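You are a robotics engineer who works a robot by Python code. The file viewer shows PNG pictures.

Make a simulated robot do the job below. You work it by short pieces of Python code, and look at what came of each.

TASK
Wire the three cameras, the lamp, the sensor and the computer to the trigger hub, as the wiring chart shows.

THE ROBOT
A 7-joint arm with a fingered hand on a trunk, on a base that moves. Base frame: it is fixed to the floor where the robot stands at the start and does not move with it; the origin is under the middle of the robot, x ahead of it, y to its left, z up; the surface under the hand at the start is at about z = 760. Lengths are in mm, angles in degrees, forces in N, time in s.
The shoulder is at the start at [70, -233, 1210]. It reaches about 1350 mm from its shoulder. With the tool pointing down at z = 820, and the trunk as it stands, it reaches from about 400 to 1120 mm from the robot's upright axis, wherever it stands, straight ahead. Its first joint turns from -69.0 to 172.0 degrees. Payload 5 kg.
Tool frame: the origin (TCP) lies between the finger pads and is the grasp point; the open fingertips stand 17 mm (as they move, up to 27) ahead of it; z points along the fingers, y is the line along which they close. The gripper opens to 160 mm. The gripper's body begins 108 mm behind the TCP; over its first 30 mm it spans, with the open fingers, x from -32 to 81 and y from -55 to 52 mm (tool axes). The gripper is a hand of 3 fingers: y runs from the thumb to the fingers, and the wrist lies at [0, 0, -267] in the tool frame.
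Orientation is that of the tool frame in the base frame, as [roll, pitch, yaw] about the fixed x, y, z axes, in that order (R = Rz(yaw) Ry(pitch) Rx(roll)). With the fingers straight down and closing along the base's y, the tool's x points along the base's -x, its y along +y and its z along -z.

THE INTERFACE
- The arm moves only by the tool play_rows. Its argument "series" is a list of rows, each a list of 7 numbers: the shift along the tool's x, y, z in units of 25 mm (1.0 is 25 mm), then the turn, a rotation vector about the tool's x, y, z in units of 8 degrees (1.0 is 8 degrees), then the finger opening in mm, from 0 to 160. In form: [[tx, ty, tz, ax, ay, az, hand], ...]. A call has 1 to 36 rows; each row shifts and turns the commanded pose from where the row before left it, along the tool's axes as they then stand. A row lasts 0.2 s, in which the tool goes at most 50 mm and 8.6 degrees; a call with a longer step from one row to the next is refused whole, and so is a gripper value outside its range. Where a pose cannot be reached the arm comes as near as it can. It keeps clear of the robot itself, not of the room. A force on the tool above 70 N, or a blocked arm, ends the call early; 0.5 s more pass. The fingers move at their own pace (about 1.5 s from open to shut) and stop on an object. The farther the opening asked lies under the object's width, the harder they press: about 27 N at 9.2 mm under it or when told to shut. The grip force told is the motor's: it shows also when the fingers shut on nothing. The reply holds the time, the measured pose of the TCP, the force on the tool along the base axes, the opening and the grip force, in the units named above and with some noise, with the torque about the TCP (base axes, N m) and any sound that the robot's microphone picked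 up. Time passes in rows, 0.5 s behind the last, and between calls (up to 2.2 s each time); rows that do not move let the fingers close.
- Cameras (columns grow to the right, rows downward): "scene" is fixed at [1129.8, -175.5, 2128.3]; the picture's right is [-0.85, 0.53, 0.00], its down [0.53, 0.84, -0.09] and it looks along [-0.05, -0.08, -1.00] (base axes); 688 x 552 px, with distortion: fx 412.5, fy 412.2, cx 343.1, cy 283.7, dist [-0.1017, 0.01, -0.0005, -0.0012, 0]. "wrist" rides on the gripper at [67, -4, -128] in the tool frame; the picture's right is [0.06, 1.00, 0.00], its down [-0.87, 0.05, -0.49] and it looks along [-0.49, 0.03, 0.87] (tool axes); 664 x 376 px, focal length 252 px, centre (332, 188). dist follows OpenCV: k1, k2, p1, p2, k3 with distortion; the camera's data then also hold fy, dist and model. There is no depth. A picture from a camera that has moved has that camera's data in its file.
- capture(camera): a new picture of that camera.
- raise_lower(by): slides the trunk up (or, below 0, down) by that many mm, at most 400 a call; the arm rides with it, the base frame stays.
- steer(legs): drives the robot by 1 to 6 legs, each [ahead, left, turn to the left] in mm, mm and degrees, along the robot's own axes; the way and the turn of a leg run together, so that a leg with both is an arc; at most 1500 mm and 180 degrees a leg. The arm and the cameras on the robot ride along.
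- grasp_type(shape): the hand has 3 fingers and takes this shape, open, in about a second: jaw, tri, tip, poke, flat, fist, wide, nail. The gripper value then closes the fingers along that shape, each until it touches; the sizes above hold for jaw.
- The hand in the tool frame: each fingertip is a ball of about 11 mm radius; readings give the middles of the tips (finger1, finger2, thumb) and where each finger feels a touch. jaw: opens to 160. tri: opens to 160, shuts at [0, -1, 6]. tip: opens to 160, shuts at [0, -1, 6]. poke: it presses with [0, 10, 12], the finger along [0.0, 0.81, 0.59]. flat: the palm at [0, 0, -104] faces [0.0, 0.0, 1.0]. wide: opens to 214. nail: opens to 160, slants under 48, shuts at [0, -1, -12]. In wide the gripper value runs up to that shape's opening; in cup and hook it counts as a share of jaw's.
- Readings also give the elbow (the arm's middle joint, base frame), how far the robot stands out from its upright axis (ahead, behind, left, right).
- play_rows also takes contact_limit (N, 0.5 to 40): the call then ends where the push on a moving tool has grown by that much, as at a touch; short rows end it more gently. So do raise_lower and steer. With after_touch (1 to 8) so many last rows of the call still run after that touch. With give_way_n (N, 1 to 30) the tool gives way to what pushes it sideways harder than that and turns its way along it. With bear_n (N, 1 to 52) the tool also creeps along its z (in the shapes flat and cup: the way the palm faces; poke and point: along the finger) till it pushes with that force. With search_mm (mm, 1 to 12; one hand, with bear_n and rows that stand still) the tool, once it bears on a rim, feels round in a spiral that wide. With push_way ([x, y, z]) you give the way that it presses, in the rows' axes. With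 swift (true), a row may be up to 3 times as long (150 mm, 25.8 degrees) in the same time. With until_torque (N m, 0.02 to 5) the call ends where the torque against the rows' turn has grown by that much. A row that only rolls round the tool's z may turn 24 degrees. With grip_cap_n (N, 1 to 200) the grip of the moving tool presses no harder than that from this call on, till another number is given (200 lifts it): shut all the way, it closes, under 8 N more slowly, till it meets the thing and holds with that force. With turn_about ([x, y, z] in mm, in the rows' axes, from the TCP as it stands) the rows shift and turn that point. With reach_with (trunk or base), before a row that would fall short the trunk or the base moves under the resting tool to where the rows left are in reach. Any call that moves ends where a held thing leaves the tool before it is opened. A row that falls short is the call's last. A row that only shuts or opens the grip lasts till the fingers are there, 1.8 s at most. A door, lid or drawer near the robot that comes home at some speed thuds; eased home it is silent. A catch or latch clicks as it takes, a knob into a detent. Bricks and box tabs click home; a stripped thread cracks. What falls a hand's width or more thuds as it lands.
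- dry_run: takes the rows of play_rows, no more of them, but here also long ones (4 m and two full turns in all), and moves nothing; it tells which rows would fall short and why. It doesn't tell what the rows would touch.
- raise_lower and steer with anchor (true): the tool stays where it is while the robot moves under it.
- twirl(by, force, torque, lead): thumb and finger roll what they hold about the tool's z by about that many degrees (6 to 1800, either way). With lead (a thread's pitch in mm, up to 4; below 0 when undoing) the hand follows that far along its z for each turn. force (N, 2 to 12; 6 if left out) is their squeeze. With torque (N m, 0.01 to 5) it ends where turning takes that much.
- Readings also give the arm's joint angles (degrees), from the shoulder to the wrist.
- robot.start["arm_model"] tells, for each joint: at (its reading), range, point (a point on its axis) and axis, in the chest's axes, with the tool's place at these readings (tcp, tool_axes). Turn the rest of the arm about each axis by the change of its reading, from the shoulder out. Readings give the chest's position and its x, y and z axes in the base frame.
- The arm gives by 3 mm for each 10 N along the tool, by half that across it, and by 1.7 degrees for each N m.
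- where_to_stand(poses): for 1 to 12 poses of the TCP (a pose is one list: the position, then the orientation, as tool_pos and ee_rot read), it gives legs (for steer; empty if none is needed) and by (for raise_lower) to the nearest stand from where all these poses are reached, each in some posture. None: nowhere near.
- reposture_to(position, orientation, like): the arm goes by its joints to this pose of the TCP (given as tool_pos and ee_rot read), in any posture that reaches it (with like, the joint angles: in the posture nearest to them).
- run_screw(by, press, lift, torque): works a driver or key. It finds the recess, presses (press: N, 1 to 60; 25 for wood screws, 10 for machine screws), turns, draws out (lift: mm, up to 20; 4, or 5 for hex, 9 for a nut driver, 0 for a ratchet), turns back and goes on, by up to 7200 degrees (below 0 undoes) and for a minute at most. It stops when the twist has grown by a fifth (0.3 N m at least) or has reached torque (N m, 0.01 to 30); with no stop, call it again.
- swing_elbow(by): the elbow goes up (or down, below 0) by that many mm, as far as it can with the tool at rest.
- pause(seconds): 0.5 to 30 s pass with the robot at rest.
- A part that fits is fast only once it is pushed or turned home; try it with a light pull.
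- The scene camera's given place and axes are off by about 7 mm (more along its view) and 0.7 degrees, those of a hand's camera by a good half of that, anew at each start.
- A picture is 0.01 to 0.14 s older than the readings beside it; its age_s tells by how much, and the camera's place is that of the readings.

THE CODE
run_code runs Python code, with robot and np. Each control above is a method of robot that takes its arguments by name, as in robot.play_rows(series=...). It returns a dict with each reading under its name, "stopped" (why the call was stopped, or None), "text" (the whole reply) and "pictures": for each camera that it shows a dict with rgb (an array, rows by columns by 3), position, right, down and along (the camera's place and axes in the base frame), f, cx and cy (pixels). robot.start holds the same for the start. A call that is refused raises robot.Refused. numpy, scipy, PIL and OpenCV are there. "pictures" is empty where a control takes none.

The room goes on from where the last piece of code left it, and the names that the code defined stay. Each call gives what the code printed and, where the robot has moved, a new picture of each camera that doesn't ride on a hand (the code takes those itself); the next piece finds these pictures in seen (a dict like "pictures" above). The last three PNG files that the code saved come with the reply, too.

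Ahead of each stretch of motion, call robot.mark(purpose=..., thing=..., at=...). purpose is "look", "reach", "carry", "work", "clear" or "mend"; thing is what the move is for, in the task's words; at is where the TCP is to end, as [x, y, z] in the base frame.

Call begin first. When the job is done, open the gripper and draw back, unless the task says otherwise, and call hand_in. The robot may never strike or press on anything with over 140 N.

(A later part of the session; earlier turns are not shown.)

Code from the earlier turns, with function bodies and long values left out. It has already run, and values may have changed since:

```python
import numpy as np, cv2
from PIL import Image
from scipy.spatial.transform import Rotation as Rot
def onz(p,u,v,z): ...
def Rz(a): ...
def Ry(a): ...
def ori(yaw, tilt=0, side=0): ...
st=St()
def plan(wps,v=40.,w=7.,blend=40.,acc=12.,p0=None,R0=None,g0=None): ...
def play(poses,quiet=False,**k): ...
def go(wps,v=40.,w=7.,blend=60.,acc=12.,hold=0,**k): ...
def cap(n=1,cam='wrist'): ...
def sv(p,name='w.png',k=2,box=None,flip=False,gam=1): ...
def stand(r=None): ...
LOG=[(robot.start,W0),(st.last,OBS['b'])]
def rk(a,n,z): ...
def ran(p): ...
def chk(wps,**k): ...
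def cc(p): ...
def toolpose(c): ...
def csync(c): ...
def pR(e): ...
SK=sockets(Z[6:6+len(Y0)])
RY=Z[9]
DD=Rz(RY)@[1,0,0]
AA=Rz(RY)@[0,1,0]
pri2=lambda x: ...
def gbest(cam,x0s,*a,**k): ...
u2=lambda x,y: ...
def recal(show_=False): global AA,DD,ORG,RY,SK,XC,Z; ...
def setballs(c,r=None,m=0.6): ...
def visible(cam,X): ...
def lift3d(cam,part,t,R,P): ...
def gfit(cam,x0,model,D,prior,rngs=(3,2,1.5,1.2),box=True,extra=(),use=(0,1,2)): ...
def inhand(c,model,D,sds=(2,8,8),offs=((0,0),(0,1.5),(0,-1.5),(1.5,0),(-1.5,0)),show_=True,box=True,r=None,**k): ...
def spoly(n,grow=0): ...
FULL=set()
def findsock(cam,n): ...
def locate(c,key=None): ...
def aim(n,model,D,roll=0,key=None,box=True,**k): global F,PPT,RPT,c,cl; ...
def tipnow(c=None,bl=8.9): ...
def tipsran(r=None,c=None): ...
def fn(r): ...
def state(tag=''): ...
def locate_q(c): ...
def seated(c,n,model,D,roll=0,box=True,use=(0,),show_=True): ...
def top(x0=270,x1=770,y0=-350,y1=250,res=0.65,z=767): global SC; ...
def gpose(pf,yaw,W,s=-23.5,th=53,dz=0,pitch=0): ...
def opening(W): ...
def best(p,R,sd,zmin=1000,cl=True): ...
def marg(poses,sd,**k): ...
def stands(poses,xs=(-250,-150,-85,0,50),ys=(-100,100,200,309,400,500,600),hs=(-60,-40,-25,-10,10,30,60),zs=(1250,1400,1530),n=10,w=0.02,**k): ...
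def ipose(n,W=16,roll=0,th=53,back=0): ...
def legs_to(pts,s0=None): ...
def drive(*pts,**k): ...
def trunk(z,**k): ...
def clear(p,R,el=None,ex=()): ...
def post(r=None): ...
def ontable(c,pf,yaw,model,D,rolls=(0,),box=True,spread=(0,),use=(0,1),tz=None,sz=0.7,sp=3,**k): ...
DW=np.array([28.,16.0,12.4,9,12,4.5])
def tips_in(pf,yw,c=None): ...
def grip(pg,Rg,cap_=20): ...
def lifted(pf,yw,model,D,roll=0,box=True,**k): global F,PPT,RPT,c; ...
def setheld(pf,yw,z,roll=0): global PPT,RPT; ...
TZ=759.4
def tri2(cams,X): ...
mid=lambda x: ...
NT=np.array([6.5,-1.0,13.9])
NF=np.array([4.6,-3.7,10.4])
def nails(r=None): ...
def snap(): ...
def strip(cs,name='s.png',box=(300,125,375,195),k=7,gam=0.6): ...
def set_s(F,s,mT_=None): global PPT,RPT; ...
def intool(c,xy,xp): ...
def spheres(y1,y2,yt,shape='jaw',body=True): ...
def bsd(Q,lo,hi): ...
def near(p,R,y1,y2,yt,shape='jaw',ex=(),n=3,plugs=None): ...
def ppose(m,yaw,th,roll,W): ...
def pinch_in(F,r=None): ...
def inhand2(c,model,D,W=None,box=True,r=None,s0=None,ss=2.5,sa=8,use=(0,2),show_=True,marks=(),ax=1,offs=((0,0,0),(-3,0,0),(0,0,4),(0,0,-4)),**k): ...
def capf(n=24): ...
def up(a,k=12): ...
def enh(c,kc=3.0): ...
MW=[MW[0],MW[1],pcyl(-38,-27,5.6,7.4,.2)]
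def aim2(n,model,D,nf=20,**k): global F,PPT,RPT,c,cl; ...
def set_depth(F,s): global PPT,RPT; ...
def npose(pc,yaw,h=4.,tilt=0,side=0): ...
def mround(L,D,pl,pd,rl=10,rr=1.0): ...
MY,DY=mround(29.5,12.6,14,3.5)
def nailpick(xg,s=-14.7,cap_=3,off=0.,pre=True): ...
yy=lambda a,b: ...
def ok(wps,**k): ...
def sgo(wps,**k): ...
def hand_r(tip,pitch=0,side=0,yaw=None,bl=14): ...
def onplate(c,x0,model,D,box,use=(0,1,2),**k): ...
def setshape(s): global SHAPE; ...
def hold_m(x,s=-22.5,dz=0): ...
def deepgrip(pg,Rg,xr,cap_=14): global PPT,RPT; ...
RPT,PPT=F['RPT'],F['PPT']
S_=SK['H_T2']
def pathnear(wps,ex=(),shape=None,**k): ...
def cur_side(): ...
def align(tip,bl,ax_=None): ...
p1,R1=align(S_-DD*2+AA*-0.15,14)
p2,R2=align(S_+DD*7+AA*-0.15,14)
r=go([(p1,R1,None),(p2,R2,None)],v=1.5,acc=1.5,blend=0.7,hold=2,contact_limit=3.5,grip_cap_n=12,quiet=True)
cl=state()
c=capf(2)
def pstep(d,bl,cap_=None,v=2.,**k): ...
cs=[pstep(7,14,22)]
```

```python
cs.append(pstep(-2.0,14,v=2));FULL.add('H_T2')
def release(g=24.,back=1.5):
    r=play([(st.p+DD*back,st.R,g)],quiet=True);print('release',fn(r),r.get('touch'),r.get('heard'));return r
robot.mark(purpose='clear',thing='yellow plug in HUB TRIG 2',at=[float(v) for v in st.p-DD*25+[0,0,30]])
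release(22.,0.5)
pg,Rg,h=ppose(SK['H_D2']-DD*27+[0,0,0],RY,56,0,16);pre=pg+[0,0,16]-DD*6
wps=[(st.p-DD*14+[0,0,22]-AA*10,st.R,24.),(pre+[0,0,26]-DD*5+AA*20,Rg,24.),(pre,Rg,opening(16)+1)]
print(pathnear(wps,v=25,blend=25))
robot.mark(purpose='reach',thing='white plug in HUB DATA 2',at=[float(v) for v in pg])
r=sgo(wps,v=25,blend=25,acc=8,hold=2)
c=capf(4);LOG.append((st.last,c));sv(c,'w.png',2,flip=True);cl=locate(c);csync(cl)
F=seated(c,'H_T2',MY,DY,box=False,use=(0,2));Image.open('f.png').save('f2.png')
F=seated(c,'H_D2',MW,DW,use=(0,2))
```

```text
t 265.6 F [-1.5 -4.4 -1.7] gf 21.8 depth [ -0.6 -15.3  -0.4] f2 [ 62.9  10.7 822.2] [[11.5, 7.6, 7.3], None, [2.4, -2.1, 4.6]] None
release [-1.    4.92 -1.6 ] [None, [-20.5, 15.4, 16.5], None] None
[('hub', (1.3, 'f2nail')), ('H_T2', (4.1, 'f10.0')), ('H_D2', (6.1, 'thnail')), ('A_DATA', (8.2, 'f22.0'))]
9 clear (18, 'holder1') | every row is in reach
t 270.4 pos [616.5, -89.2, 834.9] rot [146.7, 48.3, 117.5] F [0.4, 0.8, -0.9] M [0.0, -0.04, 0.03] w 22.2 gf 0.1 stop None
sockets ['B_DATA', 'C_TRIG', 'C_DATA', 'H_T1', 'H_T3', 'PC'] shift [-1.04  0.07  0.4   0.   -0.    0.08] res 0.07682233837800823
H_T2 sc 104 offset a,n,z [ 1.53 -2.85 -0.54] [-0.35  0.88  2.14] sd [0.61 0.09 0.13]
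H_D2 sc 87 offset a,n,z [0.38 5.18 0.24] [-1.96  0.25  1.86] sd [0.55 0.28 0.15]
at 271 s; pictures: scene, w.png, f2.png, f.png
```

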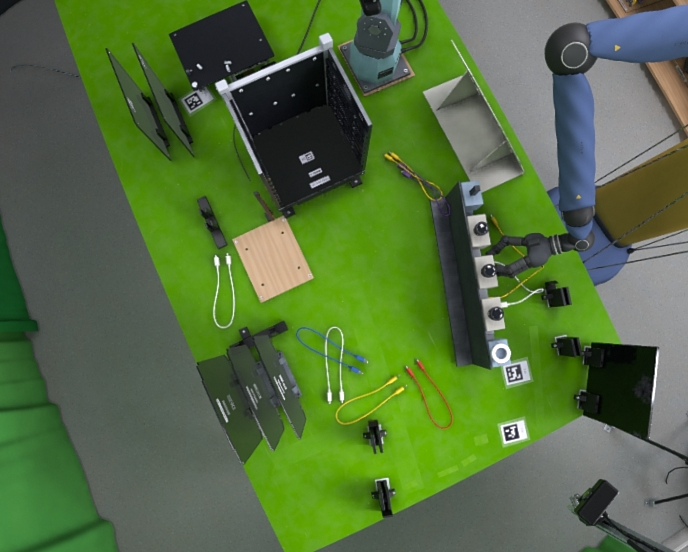

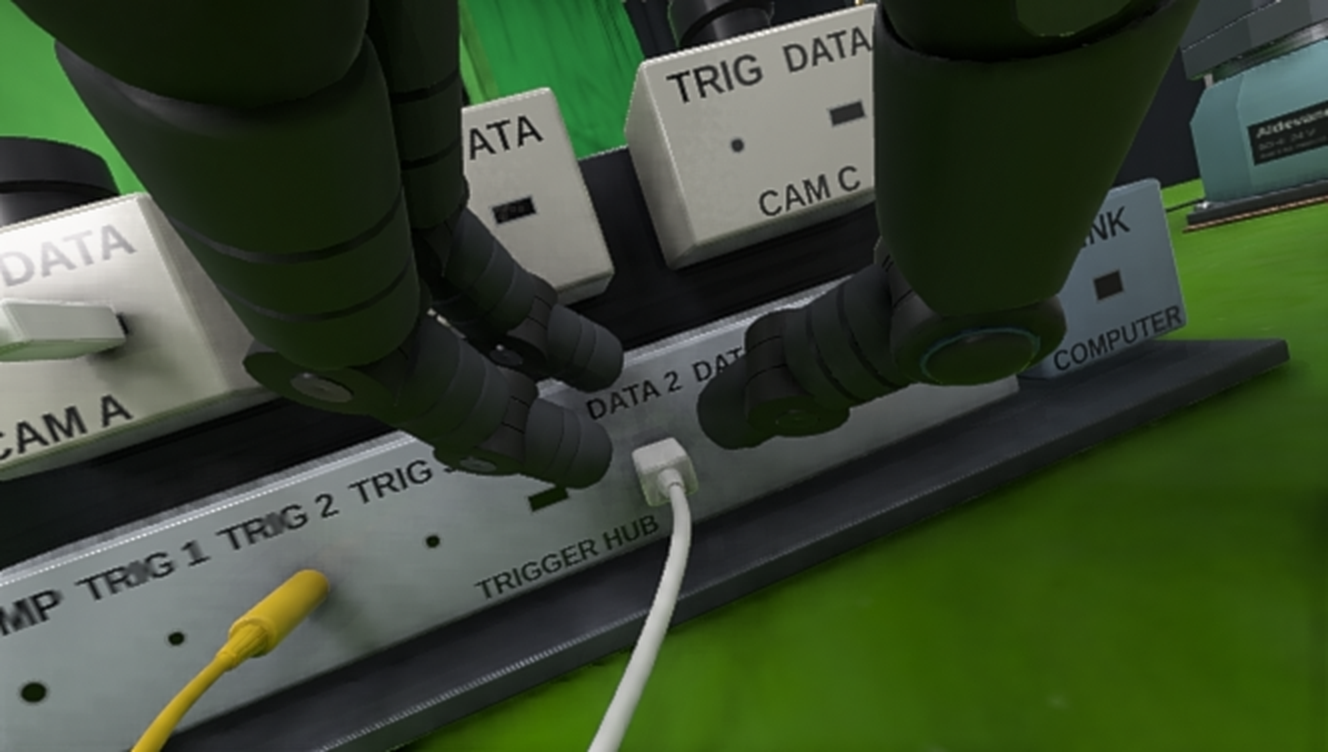

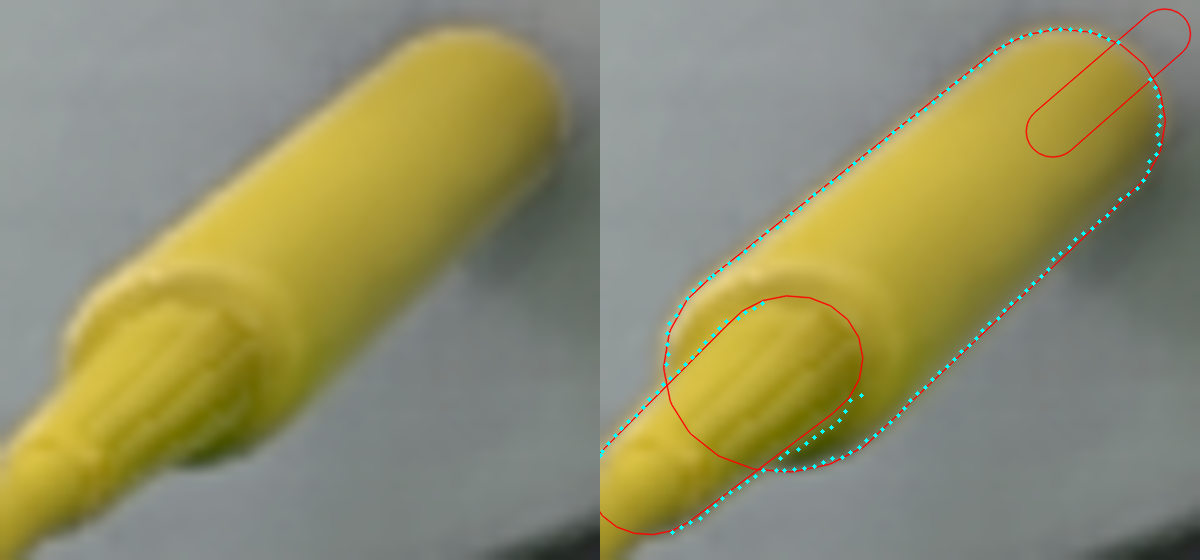

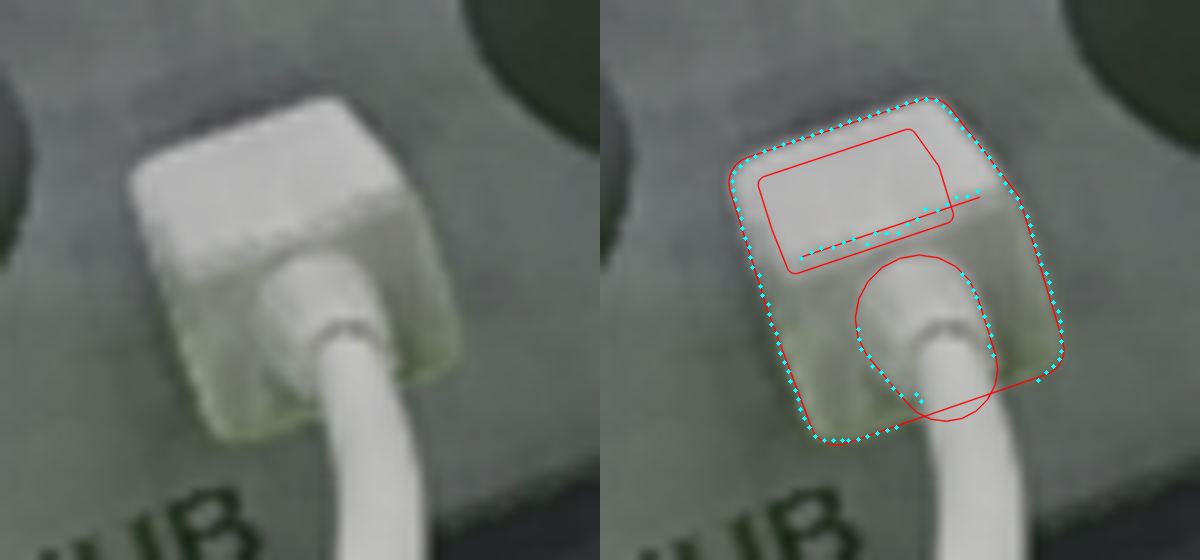

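```python
S_=SK['H_D2'];xr=np.r_[S_-DD*4.5,RY,0,0]
pg,Rg,h=ppose(hold_m(xr,-23.5,0),RY,57,0,16)
r=go([(pg+[0,0,3],Rg,None),(pg,Rg,None)],v=6,acc=4,blend=2,hold=1,quiet=True);print('down',fn(r),r.get('touch'))
r=play([(st.p,st.R,0.)]*1,grip_cap_n=28,quiet=True);print('grip',fn(r),r['finger_force'],r['fingertips'],r.get('touch'))
p_,R_=toolpose(locate_q(capf(3)));RPT=R_.T@pR(xr[3:]);PPT=R_.T@(xr[:3]-p_)
robot.mark(purpose='work',thing='white plug home in HUB DATA 2',at=[float(v) for v in pg+DD*4.5])
def press(bl,first=8,step=3,fmax=32,cap_=None,n=6):
    cs=[pstep(first,bl,cap_)];i=0
    while not st.last.get('heard') and fn(st.last)[1]<fmax and i<n and not st.last['stopped']:
        cs.append(pstep(step,bl));i+=1
    return cs
cs=press(9,first=9,n=4);strip(cs[-3:],k=7)
```

```text
down [ 0.04 -0.09 -0.2 ] None
grip [ 0.23  0.09 -0.07] 19.2 [[15.0, 17.2, 6.1], [-15.0, 9.0, 7.2], [-0.1, -16.7, 4.7]] [[12.4, 8.0, 6.5], None, [4.5, -5.9, 4.8]]
t 275.0 F [-2.1 15.3 -0. ] gf 27.3 depth [ 0.7 -6.2 -0.9] f2 [-51.2  19.7 828.5] [[11.4, 10.6, 5.2], None, [2.0, -4.1, 4.0]] None
t 275.9 F [-2.5 19.2 -0.1] gf 27.3 depth [ 0.7 -8.1 -1.3] f2 [-51.2  17.7 828.1] [[11.9, 10.0, 6.3], None, [1.7, -3.9, 3.8]] None
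t 276.8 F [-3.4 22.6  0.2] gf 26.6 depth [ 0.8 -9.5 -1. ] f2 [-51.2  16.3 828.5] [[12.6, 10.3, 6.0], None, [2.6, -3.8, 3.8]] None
t 277.7 F [-5.4 15.2  0.5] gf 27.2 depth [ -0.4 -16.1  -0.8] f2 [-52.3   9.7 828.7] [[11.8, 9.8, 5.8], None, [0.8, -3.7, 3.4]] snap
at 278 s; pictures: scene, s.png
```

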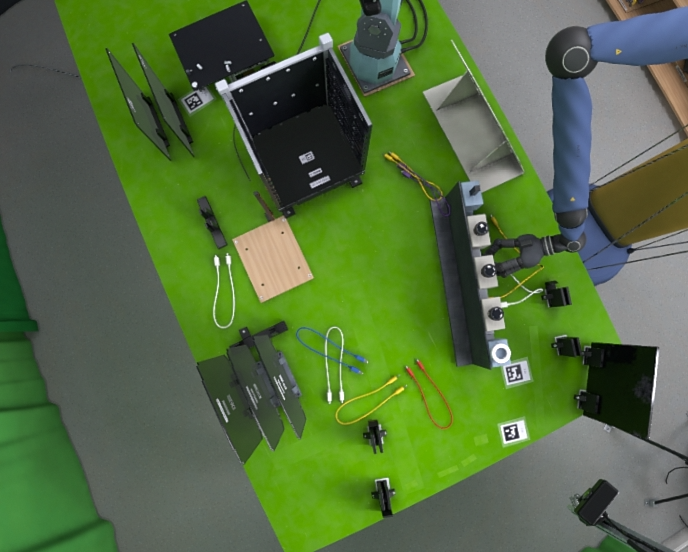

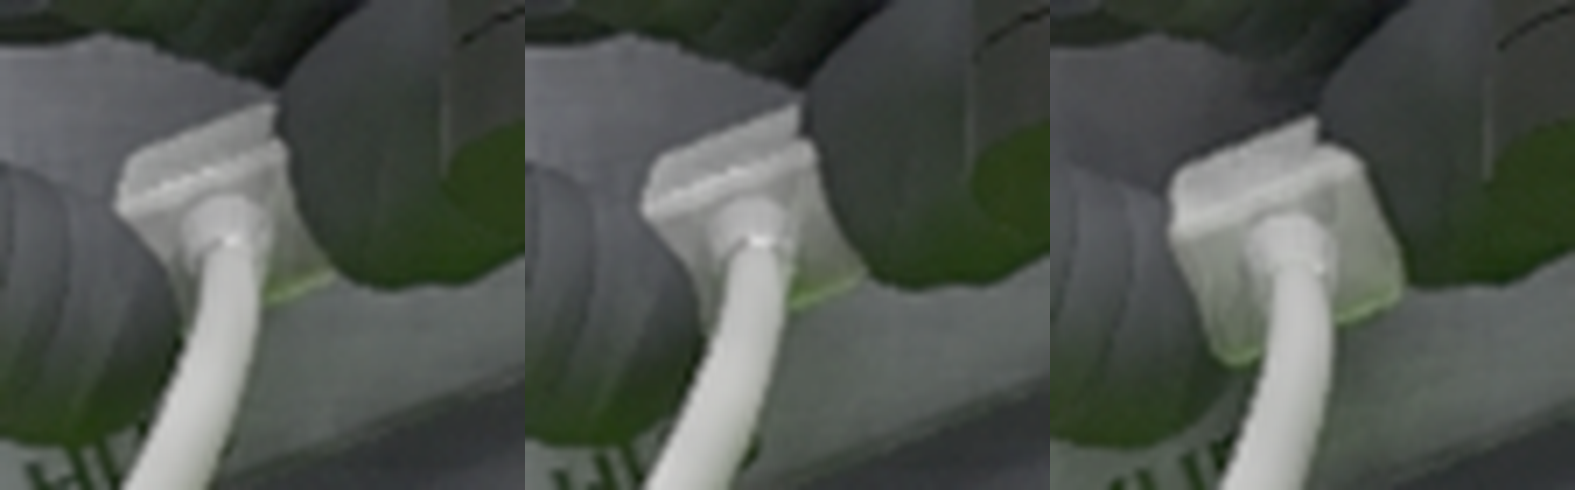

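```python
def pull(bl,target=-4.):
    d=(fn(st.last)[1]-target)/1.95;c=pstep(-d,bl,v=4);return c
c=pull(9)
robot.mark(purpose='clear',thing='white plug in HUB DATA 2',at=[float(v) for v in st.p-DD*25+[0,0,30]])
release(25.,-1.5)
SC=cap(2,'scene');print(ran(onz(SC,494,216,766)),ran(onz(SC,501,229,766)))
wps=[(st.p-DD*14+[0,0,24],st.R,25.),(rk(-120,95,865),Rz(-25)@Ry(0)@ppose([0,0,0],RY,48,0,12.6)[1],24.)]
print(pathnear(wps,v=25,blend=25))
robot.mark(purpose='reach',thing='yellow lead, second plug',at=[float(v) for v in wps[-1][0]])
r=sgo(wps,v=25,blend=25,acc=8,hold=1)
c=capf(4);LOG.append((st.last,c));sv(c,'w.png',2,flip=True);cl=locate(c);csync(cl);top()
```

```text
t 278.8 F [-4.8 -1.4 -0.2] gf 27.4 depth [ -0.8 -15.   -0.5] f2 [-51.6  10.8 829.4] [[11.6, 11.0, 5.6], None, [0.5, -3.6, 3.8]] None
release [-2.31 -0.71  0.9 ] [None, None, [3.0, -4.7, 5.5]] None
[-195.88   91.95  766.  ] [-147.91  108.09  766.  ]
[('hub', (0.1, 'f2nail')), ('H_D2', (5.1, 'th0.0')), ('tops', (12.6, 'f21.0'))]
8 clear (71, 'holder1') | every row is in reach
t 282.0 pos [528.1, -133.0, 864.7] rot [151.3, 40.7, 94.6] F [0.1, 0.2, 0.7] M [0.04, -0.01, 0.0] w 25.0 gf 0.1 stop None
sockets ['OUT', 'H_D1', 'H_D3', 'H_LINK'] shift [-1.78  1.7   0.7   0.   -0.03  0.02] res 0.10225897074320757
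at 282 s; pictures: scene, w.png, o.png
```

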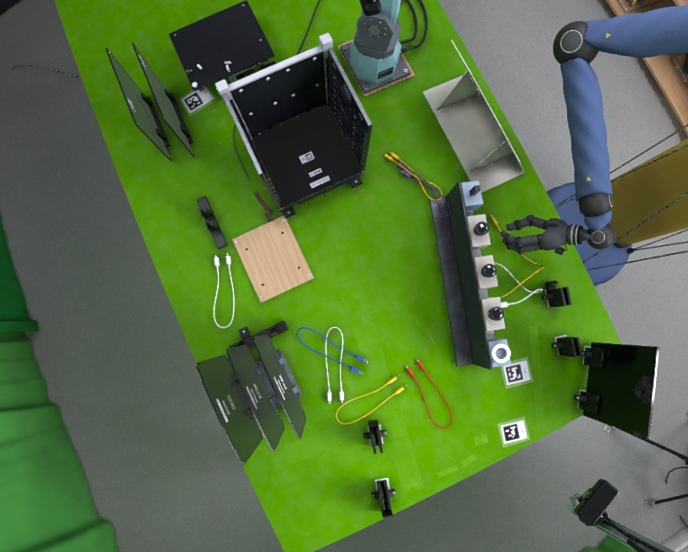

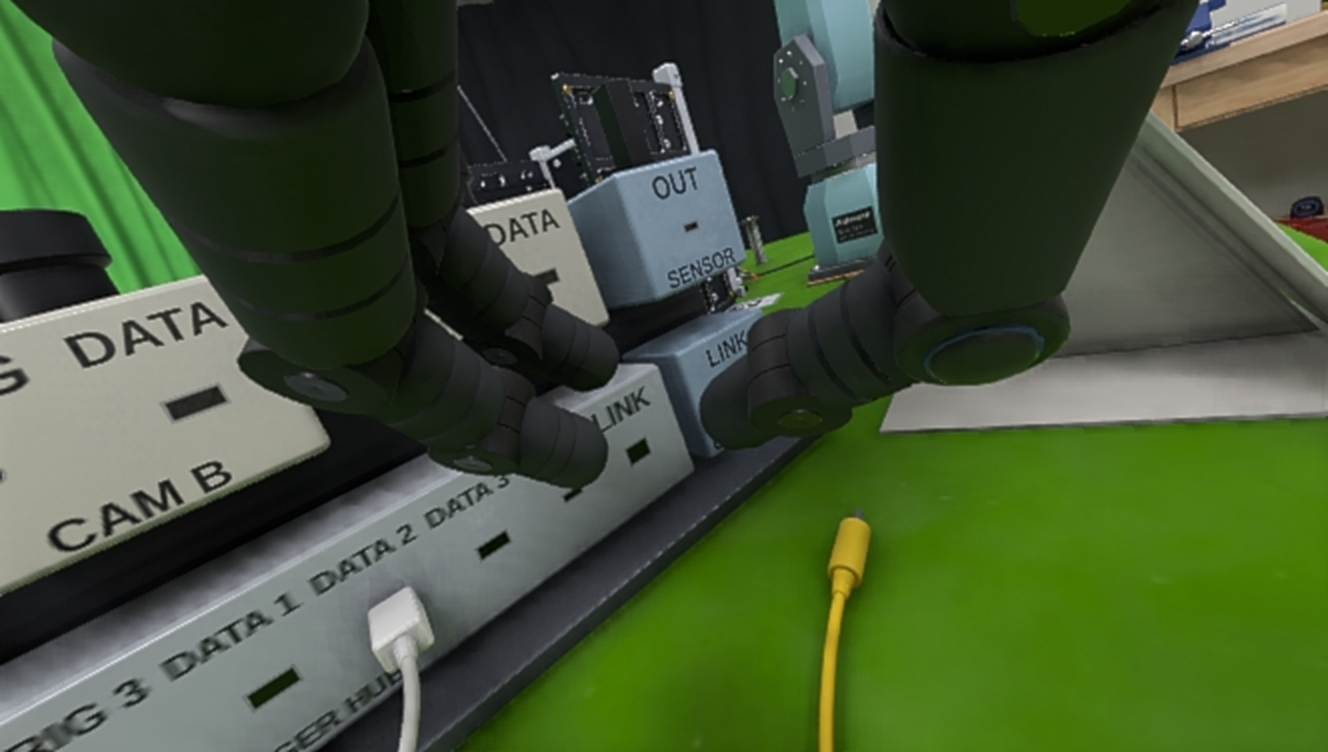

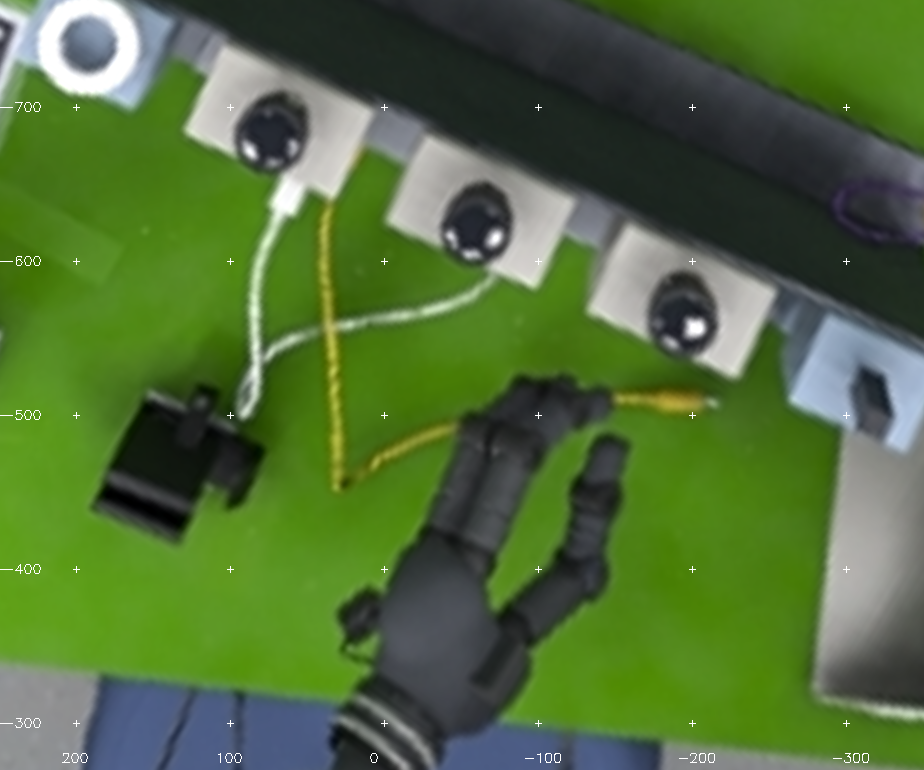

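```python
vg=cc(cl);g0=onz(vg,*u2(855,520),766);g1=onz(vg,*u2(845,575),766)
F=ontable(cl,g0,yy(g0,g1),MY,DY,box=False,use=(0,1,2),sz=0.3,spread=(-2,2));xg=F['x']
def lpose(x,s,W,th,yaw=None,dz=0.):
    """light pinch pose with both nails on the table"""
    yaw=x[3] if yaw is None else yaw;m=x[:3]+Rz(x[3])@[s,0,0];m[2]=TZ+13.6
    for ro in np.arange(-10,2,0.25):
        p,R,h=ppose(m,yaw,th,ro,W);zf=(p+R@(np.array([15,h,6.3])+NF))[2];zt=(p+R@(np.array([0,-h,4.8])+NT))[2]
        if zf>=zt:break
    return p+[0,0,TZ+dz-min(zf,zt)],R
for th in(53,45,38):
  for dy in(0,10):
    pg,Rg=lpose(xg,-22.5,10.1,th,xg[3]+dy);print(th,dy,near(pg,Rg,19,19,-20,ex=('table',),n=1),marg([(pg,Rg)],stand()),end=' ');chk([(pg+[0,0,12],Rg,20.),(pg,Rg,20.)])
```

```text
sc 85 [ 502.95 -207.51  765.73  -91.99    0.6    -0.  ] sd [0.11 0.41 0.27 0.28 0.61 0.01] ran [-197.13   88.63  765.73]
53 0 [(33.1, 'holder1', 'wrist')] [-1] 10 clear (33, 'holder1') | would fall short: row 6, 7, 8, 9 (row 6: joint 6 at its end (1 is at the shoulder); short by 4.0 mm and 2.0 degrees; the last pose is in reach with the trunk moved by -400.0 mm; with reach_with the robot looks for a place from whi
53 10 [(37.4, 'holder1', 'wrist')] [-1] 8 clear (37, 'holder1') | would fall short: row 7 (row 7: joint 6 at its end (1 is at the shoulder); short by 10.0 mm and 4.0 degrees; the last pose is in reach with the trunk moved by -350.0 mm; with reach_with the robot looks for a place from which the r
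45 0 [(35.0, 'plate', 'f11.0')] [np.float64(2.109717300520998)] 10 clear (72, 'holder1') | would fall short: row 8, 9 (row 8: joint 6 at its end (1 is at the shoulder); short by 9.0 mm and 5.0 degrees; another posture of the arm reaches the last pose; with reach_with the robot looks for a place from which the rows are i
45 10 [(38.4, 'plate', 'f11.0')] [np.float64(3.1415132042195637)] 8 clear (73, 'holder1') | every row is in reach
38 0 [(34.1, 'plate', 'f11.0')] [np.float64(6.0)] 10 clear (82, 'rack') | every row is in reach
38 10 [(37.1, 'plate', 'f11.0')] [np.float64(5.723039827444495)] 8 clear (90, 'holder1') | every row is in reach
at 282 s; pictures: scene, f.png
```

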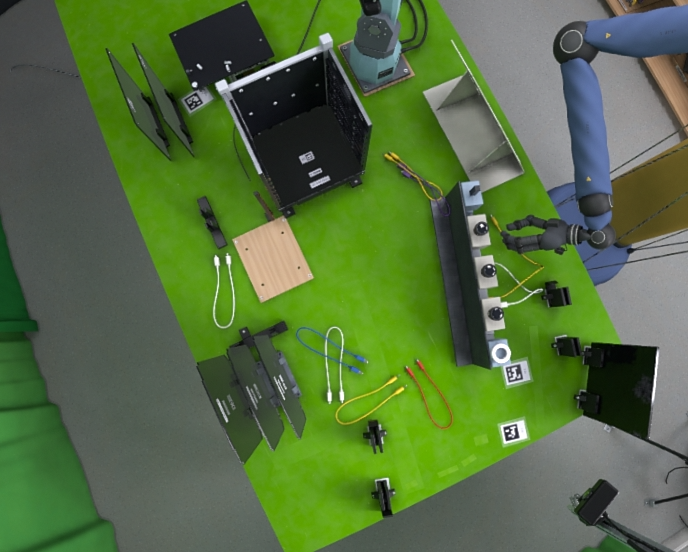

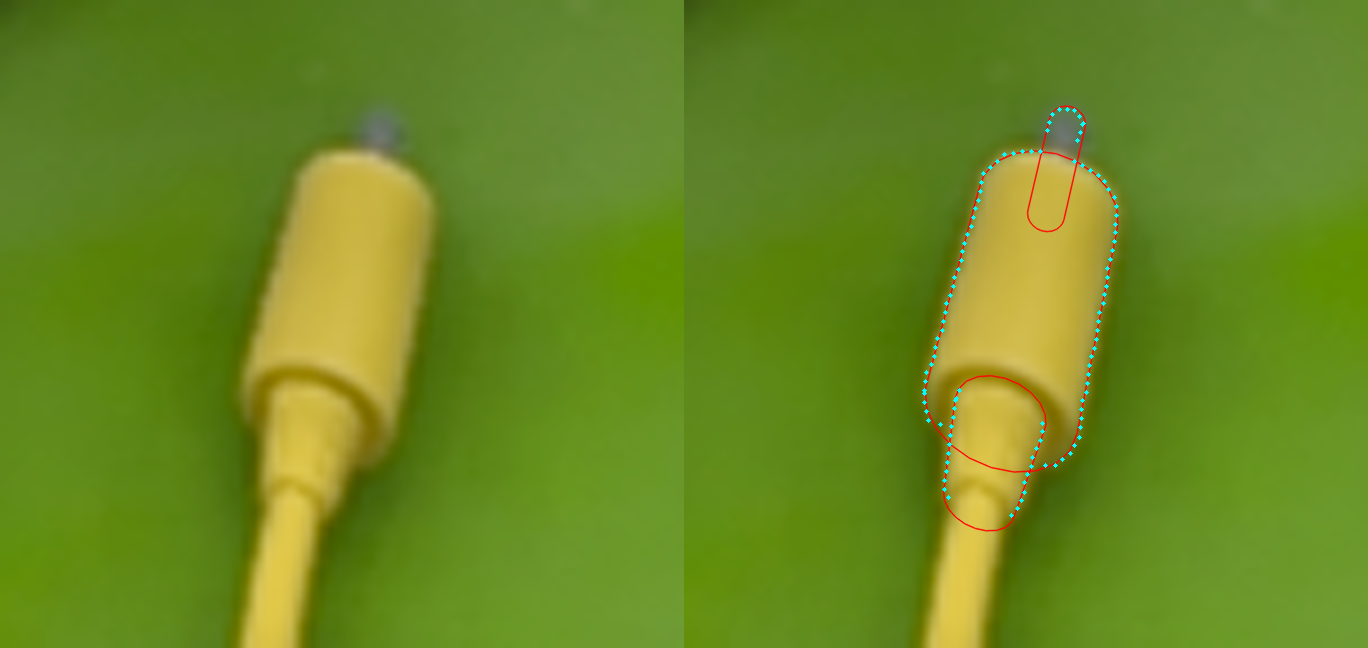

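```python
pg,Rg=lpose(xg,-20,10.1,40,xg[3]+5,dz=-0.8)
wps=[(pg+[0,0,14],Rg,opening(12.6)+1),(pg+[0,0,3],Rg,None)]
robot.mark(purpose='reach',thing='yellow lead, second plug',at=[float(v) for v in pg])
ps=plan(wps[:1],v=30)+plan([wps[1],(pg,Rg,None)],v=4,acc=4,blend=1.5,p0=wps[0][0],R0=Rg,g0=wps[0][2]);ps+=ps[-1:]
r=play(ps,quiet=True);print('down',fn(r),r.get('touch'))
c=capf(3);pc0,Rc0=st.p.copy(),st.R.copy();F=ontable(c,xg[:3],xg[3],MY,DY,box=False,use=(0,2),sz=0.3);xg=F['x'];print(tips_in(xg[:3],xg[3]));st.p,st.R=pc0,Rc0
r=play([(st.p,st.R,0.)]*1,grip_cap_n=3,quiet=True);print('light',fn(r),r['finger_force'],r['fingertips'],r.get('touch'))
c=capf(3);strip([c],box=(290,110,390,210),k=8)
```

```text
down [-1.88  3.21 12.6 ] [None, None, [7.3, -20.6, 18.1]]
sc 74 [ 503.2  -206.46  766.89  -92.2    -1.15    0.  ] sd [0.07 0.39 0.19 0.15 0.38 0.01] ran [-196.06   88.83  766.89]
[[-21.03  20.45  16.86]
 [  0.71   8.9   34.87]
 [-21.73 -21.55  17.25]]
light [-0.49  1.16 10.78] 0.1 [[14.2, 14.6, 7.0], [-15.2, 8.8, 5.2], [0.7, -9.5, 4.6]] [[20.8, 13.2, 18.9], None, None]
at 286 s; pictures: scene, f.png, s.png
```

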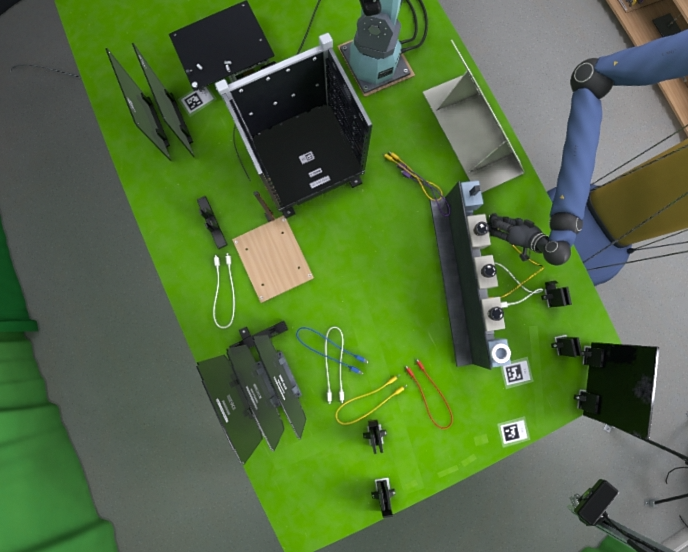

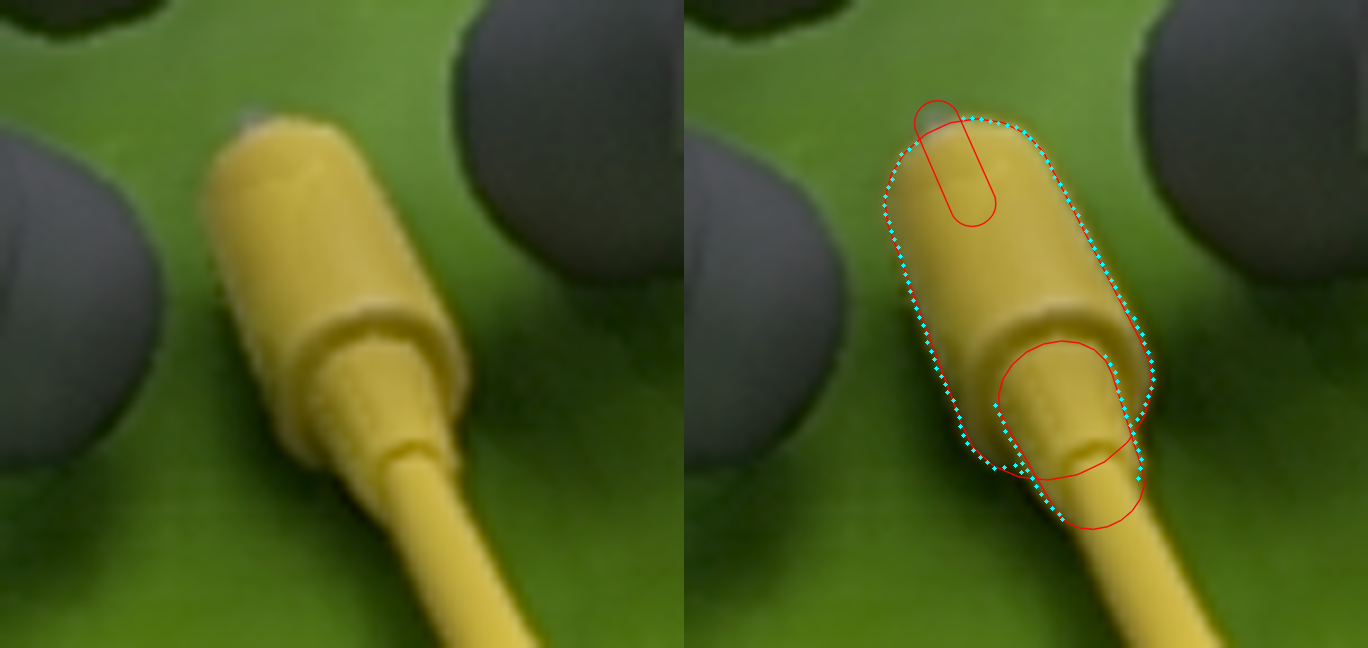

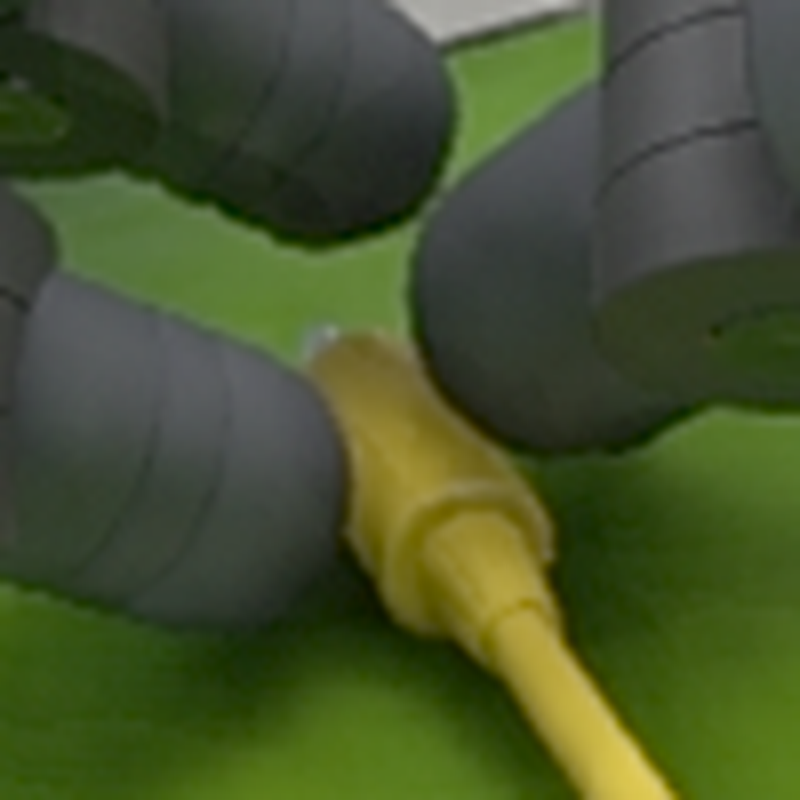

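```python
r=go([(st.p+[0,0,2.8],None,None)],v=3,acc=3,hold=3,quiet=True);print(fn(r),r['finger_force'],r['fingertips'],r.get('touch'))
c=capf(3);strip([c],box=(290,110,390,210),k=8);print(tips_in(xg[:3],xg[3],c))
```

```text
[ 0.86 -1.75  5.95] 3.2 [[15.1, 12.4, 6.8], [-15.4, 6.0, 6.1], [-0.3, -6.6, 4.3]] [[19.2, 9.9, 17.8], None, None]
[[-20.92  15.43  14.6 ]
 [ -1.04  -1.85  31.26]
 [-16.38  -8.01  20.46]]
at 287 s; pictures: scene, s.png
```

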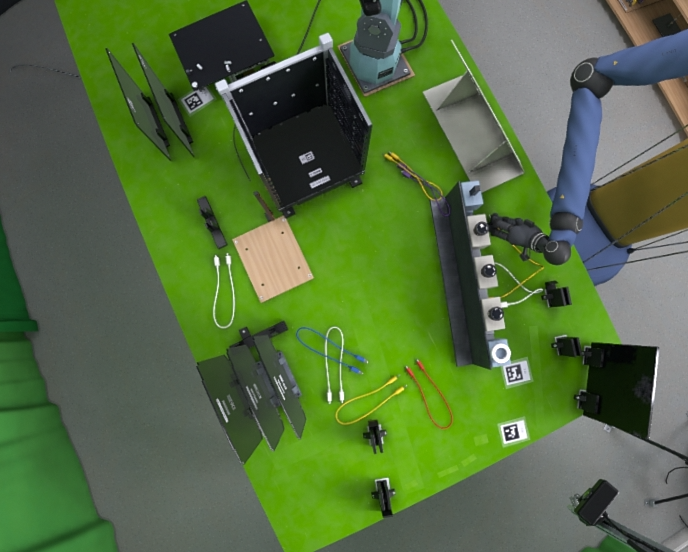

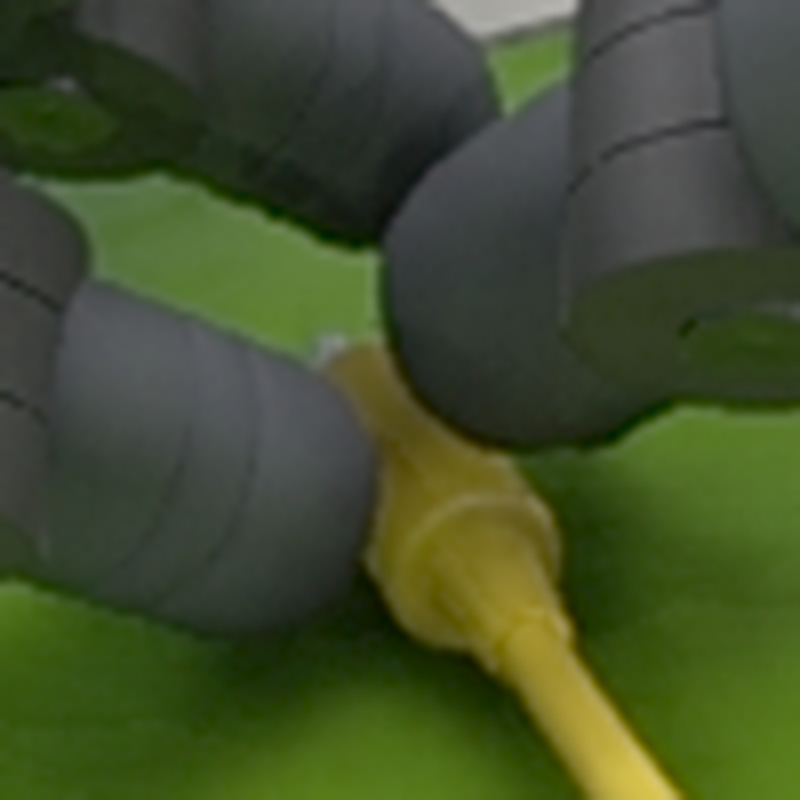

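```python
csync(c)
Rn=ori(xg[3]);pm=np.r_[xg[:2]+[0,45],850]
robot.mark(purpose='mend',thing='yellow lead, second plug: nail pinch',at=[float(v) for v in npose(xg[:3]+Rz(xg[3])@[-27,0,0],xg[3],h=4)[0]])
r=sgo([(st.p+[0,0,22],None,24.),(pm,ori(xg[3]+8,14),60.)],v=30,blend=12,quiet=True);print(near(pm,st.R,90,90,-92))
r=setshape('nail')
pc_=xg[:3]+Rz(xg[3])@[-27,0.8,0];pg,Rg=npose(pc_,xg[3],h=20)
wps=[(pg+[0,8,35],Rg,40.),(pg,Rg,22.)];print(pathnear(wps,v=14,acc=7))
r=sgo(wps,v=14,acc=7,hold=2,grip_cap_n=20)
c=capf(4);LOG.append((st.last,c));sv(c,'w.png',2,flip=True)
F=ontable(c,xg[:3],xg[3],MY,DY,box=False,use=(0,1,2),sz=0.3,spread=(-2,2));xg=F['x'];print(tips_in(xg[:3],xg[3]))
```

```text
8 clear (87, 'rack') | every row is in reach
[(4.9, 'tops', 'f21.0'), (6.9, 'hub', 'f20.75'), (39.2, 'lens-124', 'f22.0')]
[('hub', (8.1, 'f21.0')), ('tops', (10.1, 'f21.25')), ('table', (20.7, 'th0.0')), ('plate', (26.6, 'f21.0'))]
7 clear (54, 'rack') | every row is in reach
t 292.2 pos [503.7, -178.1, 775.6] rot [-179.4, 0.0, 87.9] F [0.6, 0.8, -0.1] M [0.02, -0.03, -0.02] w 39.0 gf 0.0 stop None
sc 115 [ 507.2  -205.05  764.91  -84.96    2.47    0.  ] sd [0.04 0.17 0.23 0.11 0.64 0.01] ran [-193.15   85.76  764.91]
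[[-38.46  25.95  28.3 ]
 [ -8.33  20.38  28.53]
 [-29.52 -30.02  30.3 ]]
at 292 s; pictures: scene, w.png, f.png
```

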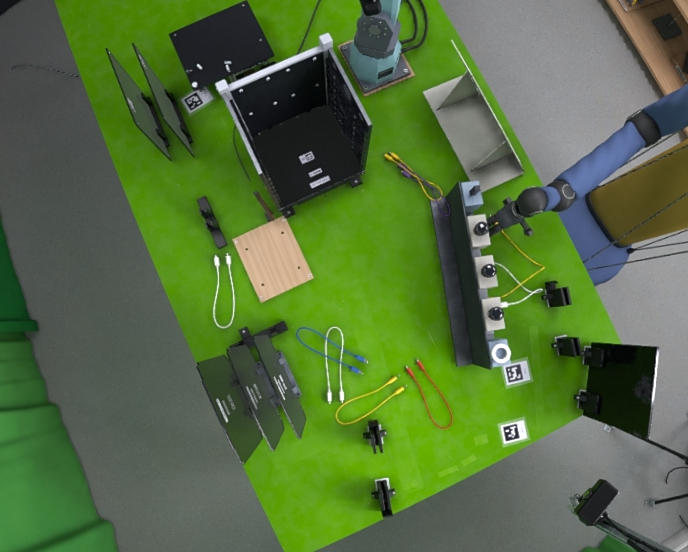

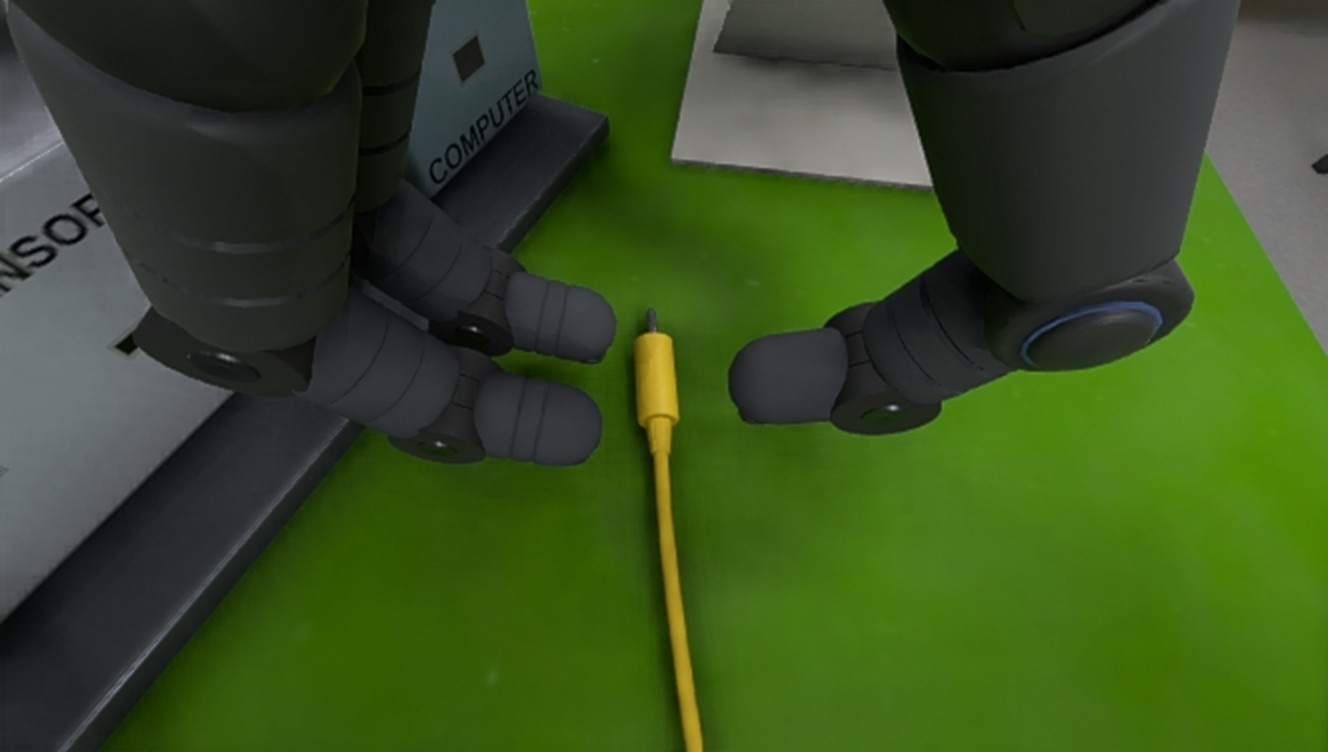

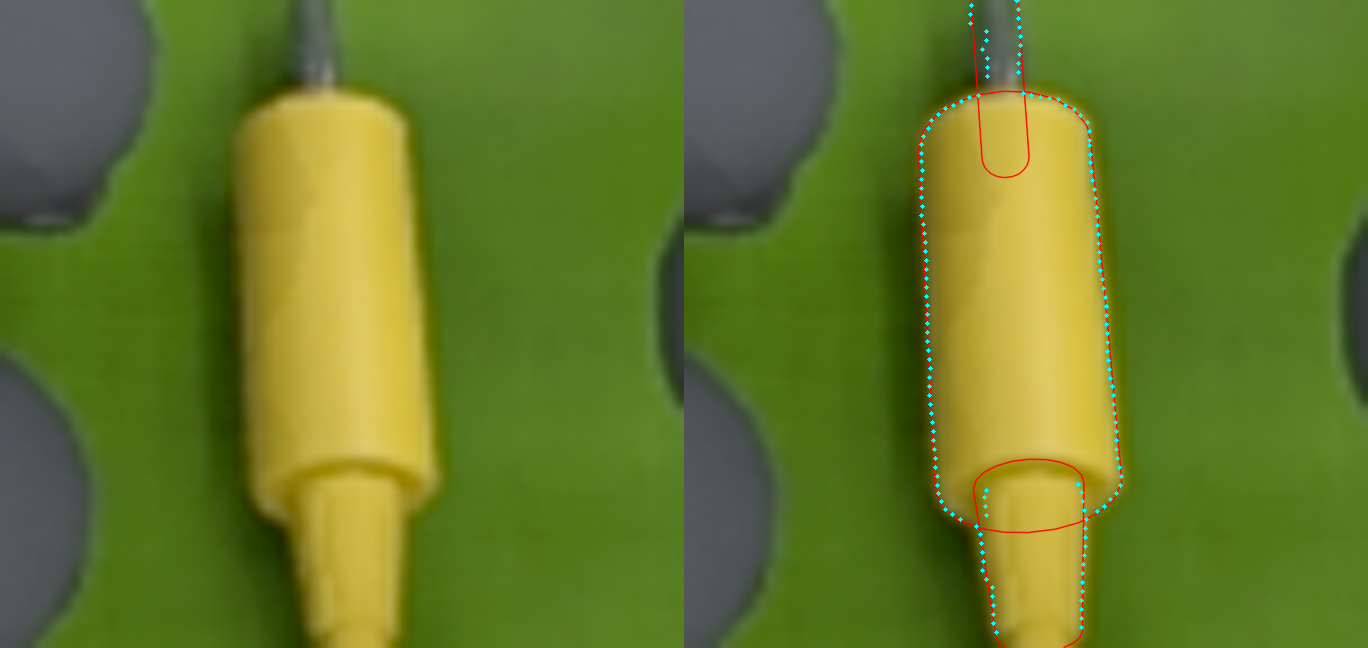

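```python
def nailgrip(xg,s,rho,W,cap_=10,rise=None,off=0.,dyaw=0.):
    """touch the table, then shut with the nail edges at the plug's mid-height"""
    global RPT,PPT
    pc_=xg[:3]+Rz(xg[3])@[s,0.8+off,0];pg,Rg=npose(pc_,xg[3]+dyaw,h=-0.8);g=W+9
    r=go([(pg+[0,0,12],Rg,g),(pg+[0,0,3],Rg,g),(pg,Rg,g)],v=6,w=4,acc=4,blend=4,hold=2,quiet=True);f=fn(r)[2];print('down',fn(r),r['tool_pos'],r['fingertips'],r.get('touch'))
    if f<1.2:
        r=go([(st.p-[0,0,1.5],None,None)],v=3,acc=3,hold=2,quiet=True);f=fn(r)[2];print('down',fn(r),r.get('touch'))
    up=f/2.9+(rho-1.5 if rise is None else rise)
    r=play([(st.p+[0,0,up],st.R,g),(st.p+[0,0,up],st.R,0.)],grip_cap_n=cap_,quiet=True);print('shut',fn(r),r['tool_pos'],r['finger_force'],r['fingertips'],r.get('touch'))
    RPT=st.R.T@pR([xg[3],0,xg[5]]);PPT=np.array([s,-0.8,-2.0]);return r
robot.mark(purpose='reach',thing='yellow lead, second plug',at=[float(v) for v in npose(xg[:3]+Rz(xg[3])@[-26.5,0,0],xg[3],h=4)[0]])
r=nailgrip(xg,-26.5,6.3,12.6);cA=capf(2)
r=go([(st.p+[0,0,14],None,None)],v=8,acc=8,quiet=True);print(fn(r),r['finger_force'],r['fingertips'],r.get('touch'))
c=capf(3);strip([cA,c],box=(280,120,400,235),k=7);F=inhand(c,MY,DY,box=False,show_=False,sds=(0.7,8,.01));print(F['PPT'],F['RPT'][:,0])
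```

```text
down [0.32 0.06 0.63] [505.5, -176.4, 759.4] [[14.0, 21.9, -11.2], [-14.9, 20.7, -11.1], [0.2, -23.0, -12.5]] [[15.8, 18.1, -0.6], None, [0.4, -23.2, -0.6]]
down [0.38 0.64 3.57] [[14.9, 17.6, -1.3], [-15.7, 20.8, -1.1], [-0.3, -22.9, -2.4]]
shut [-0.91 -0.41  0.9 ] [505.2, -177.0, 762.6] 10.1 [[15.6, 10.1, -11.7], [-15.2, 12.6, -12.6], [0.3, -14.8, -12.7]] [[9.3, 2.0, -2.9], [-10.8, 4.3, -2.8], [-6.0, -7.3, -2.5]]
[ 0.19  0.31 -0.4 ] 9.8 [[15.6, 10.1, -11.7], [-15.3, 12.0, -11.3], [0.3, -14.8, -12.7]] [[9.2, 2.0, -3.3], [-11.0, 4.1, -3.3], [-4.7, -6.4, -2.8]]
sc 58 a,n,z [-192.74   87.01  780.93] ypr [-61.67   3.82   0.21] sd [0.06 0.43 0.55 0.13 0.83 0.01] moved [-0.57 -0.46  0.82] [-0.65  3.94  0.  ]
[-25.93  -1.26  -2.82] [-1.   -0.01  0.07]
at 297 s; pictures: scene, s.png
```

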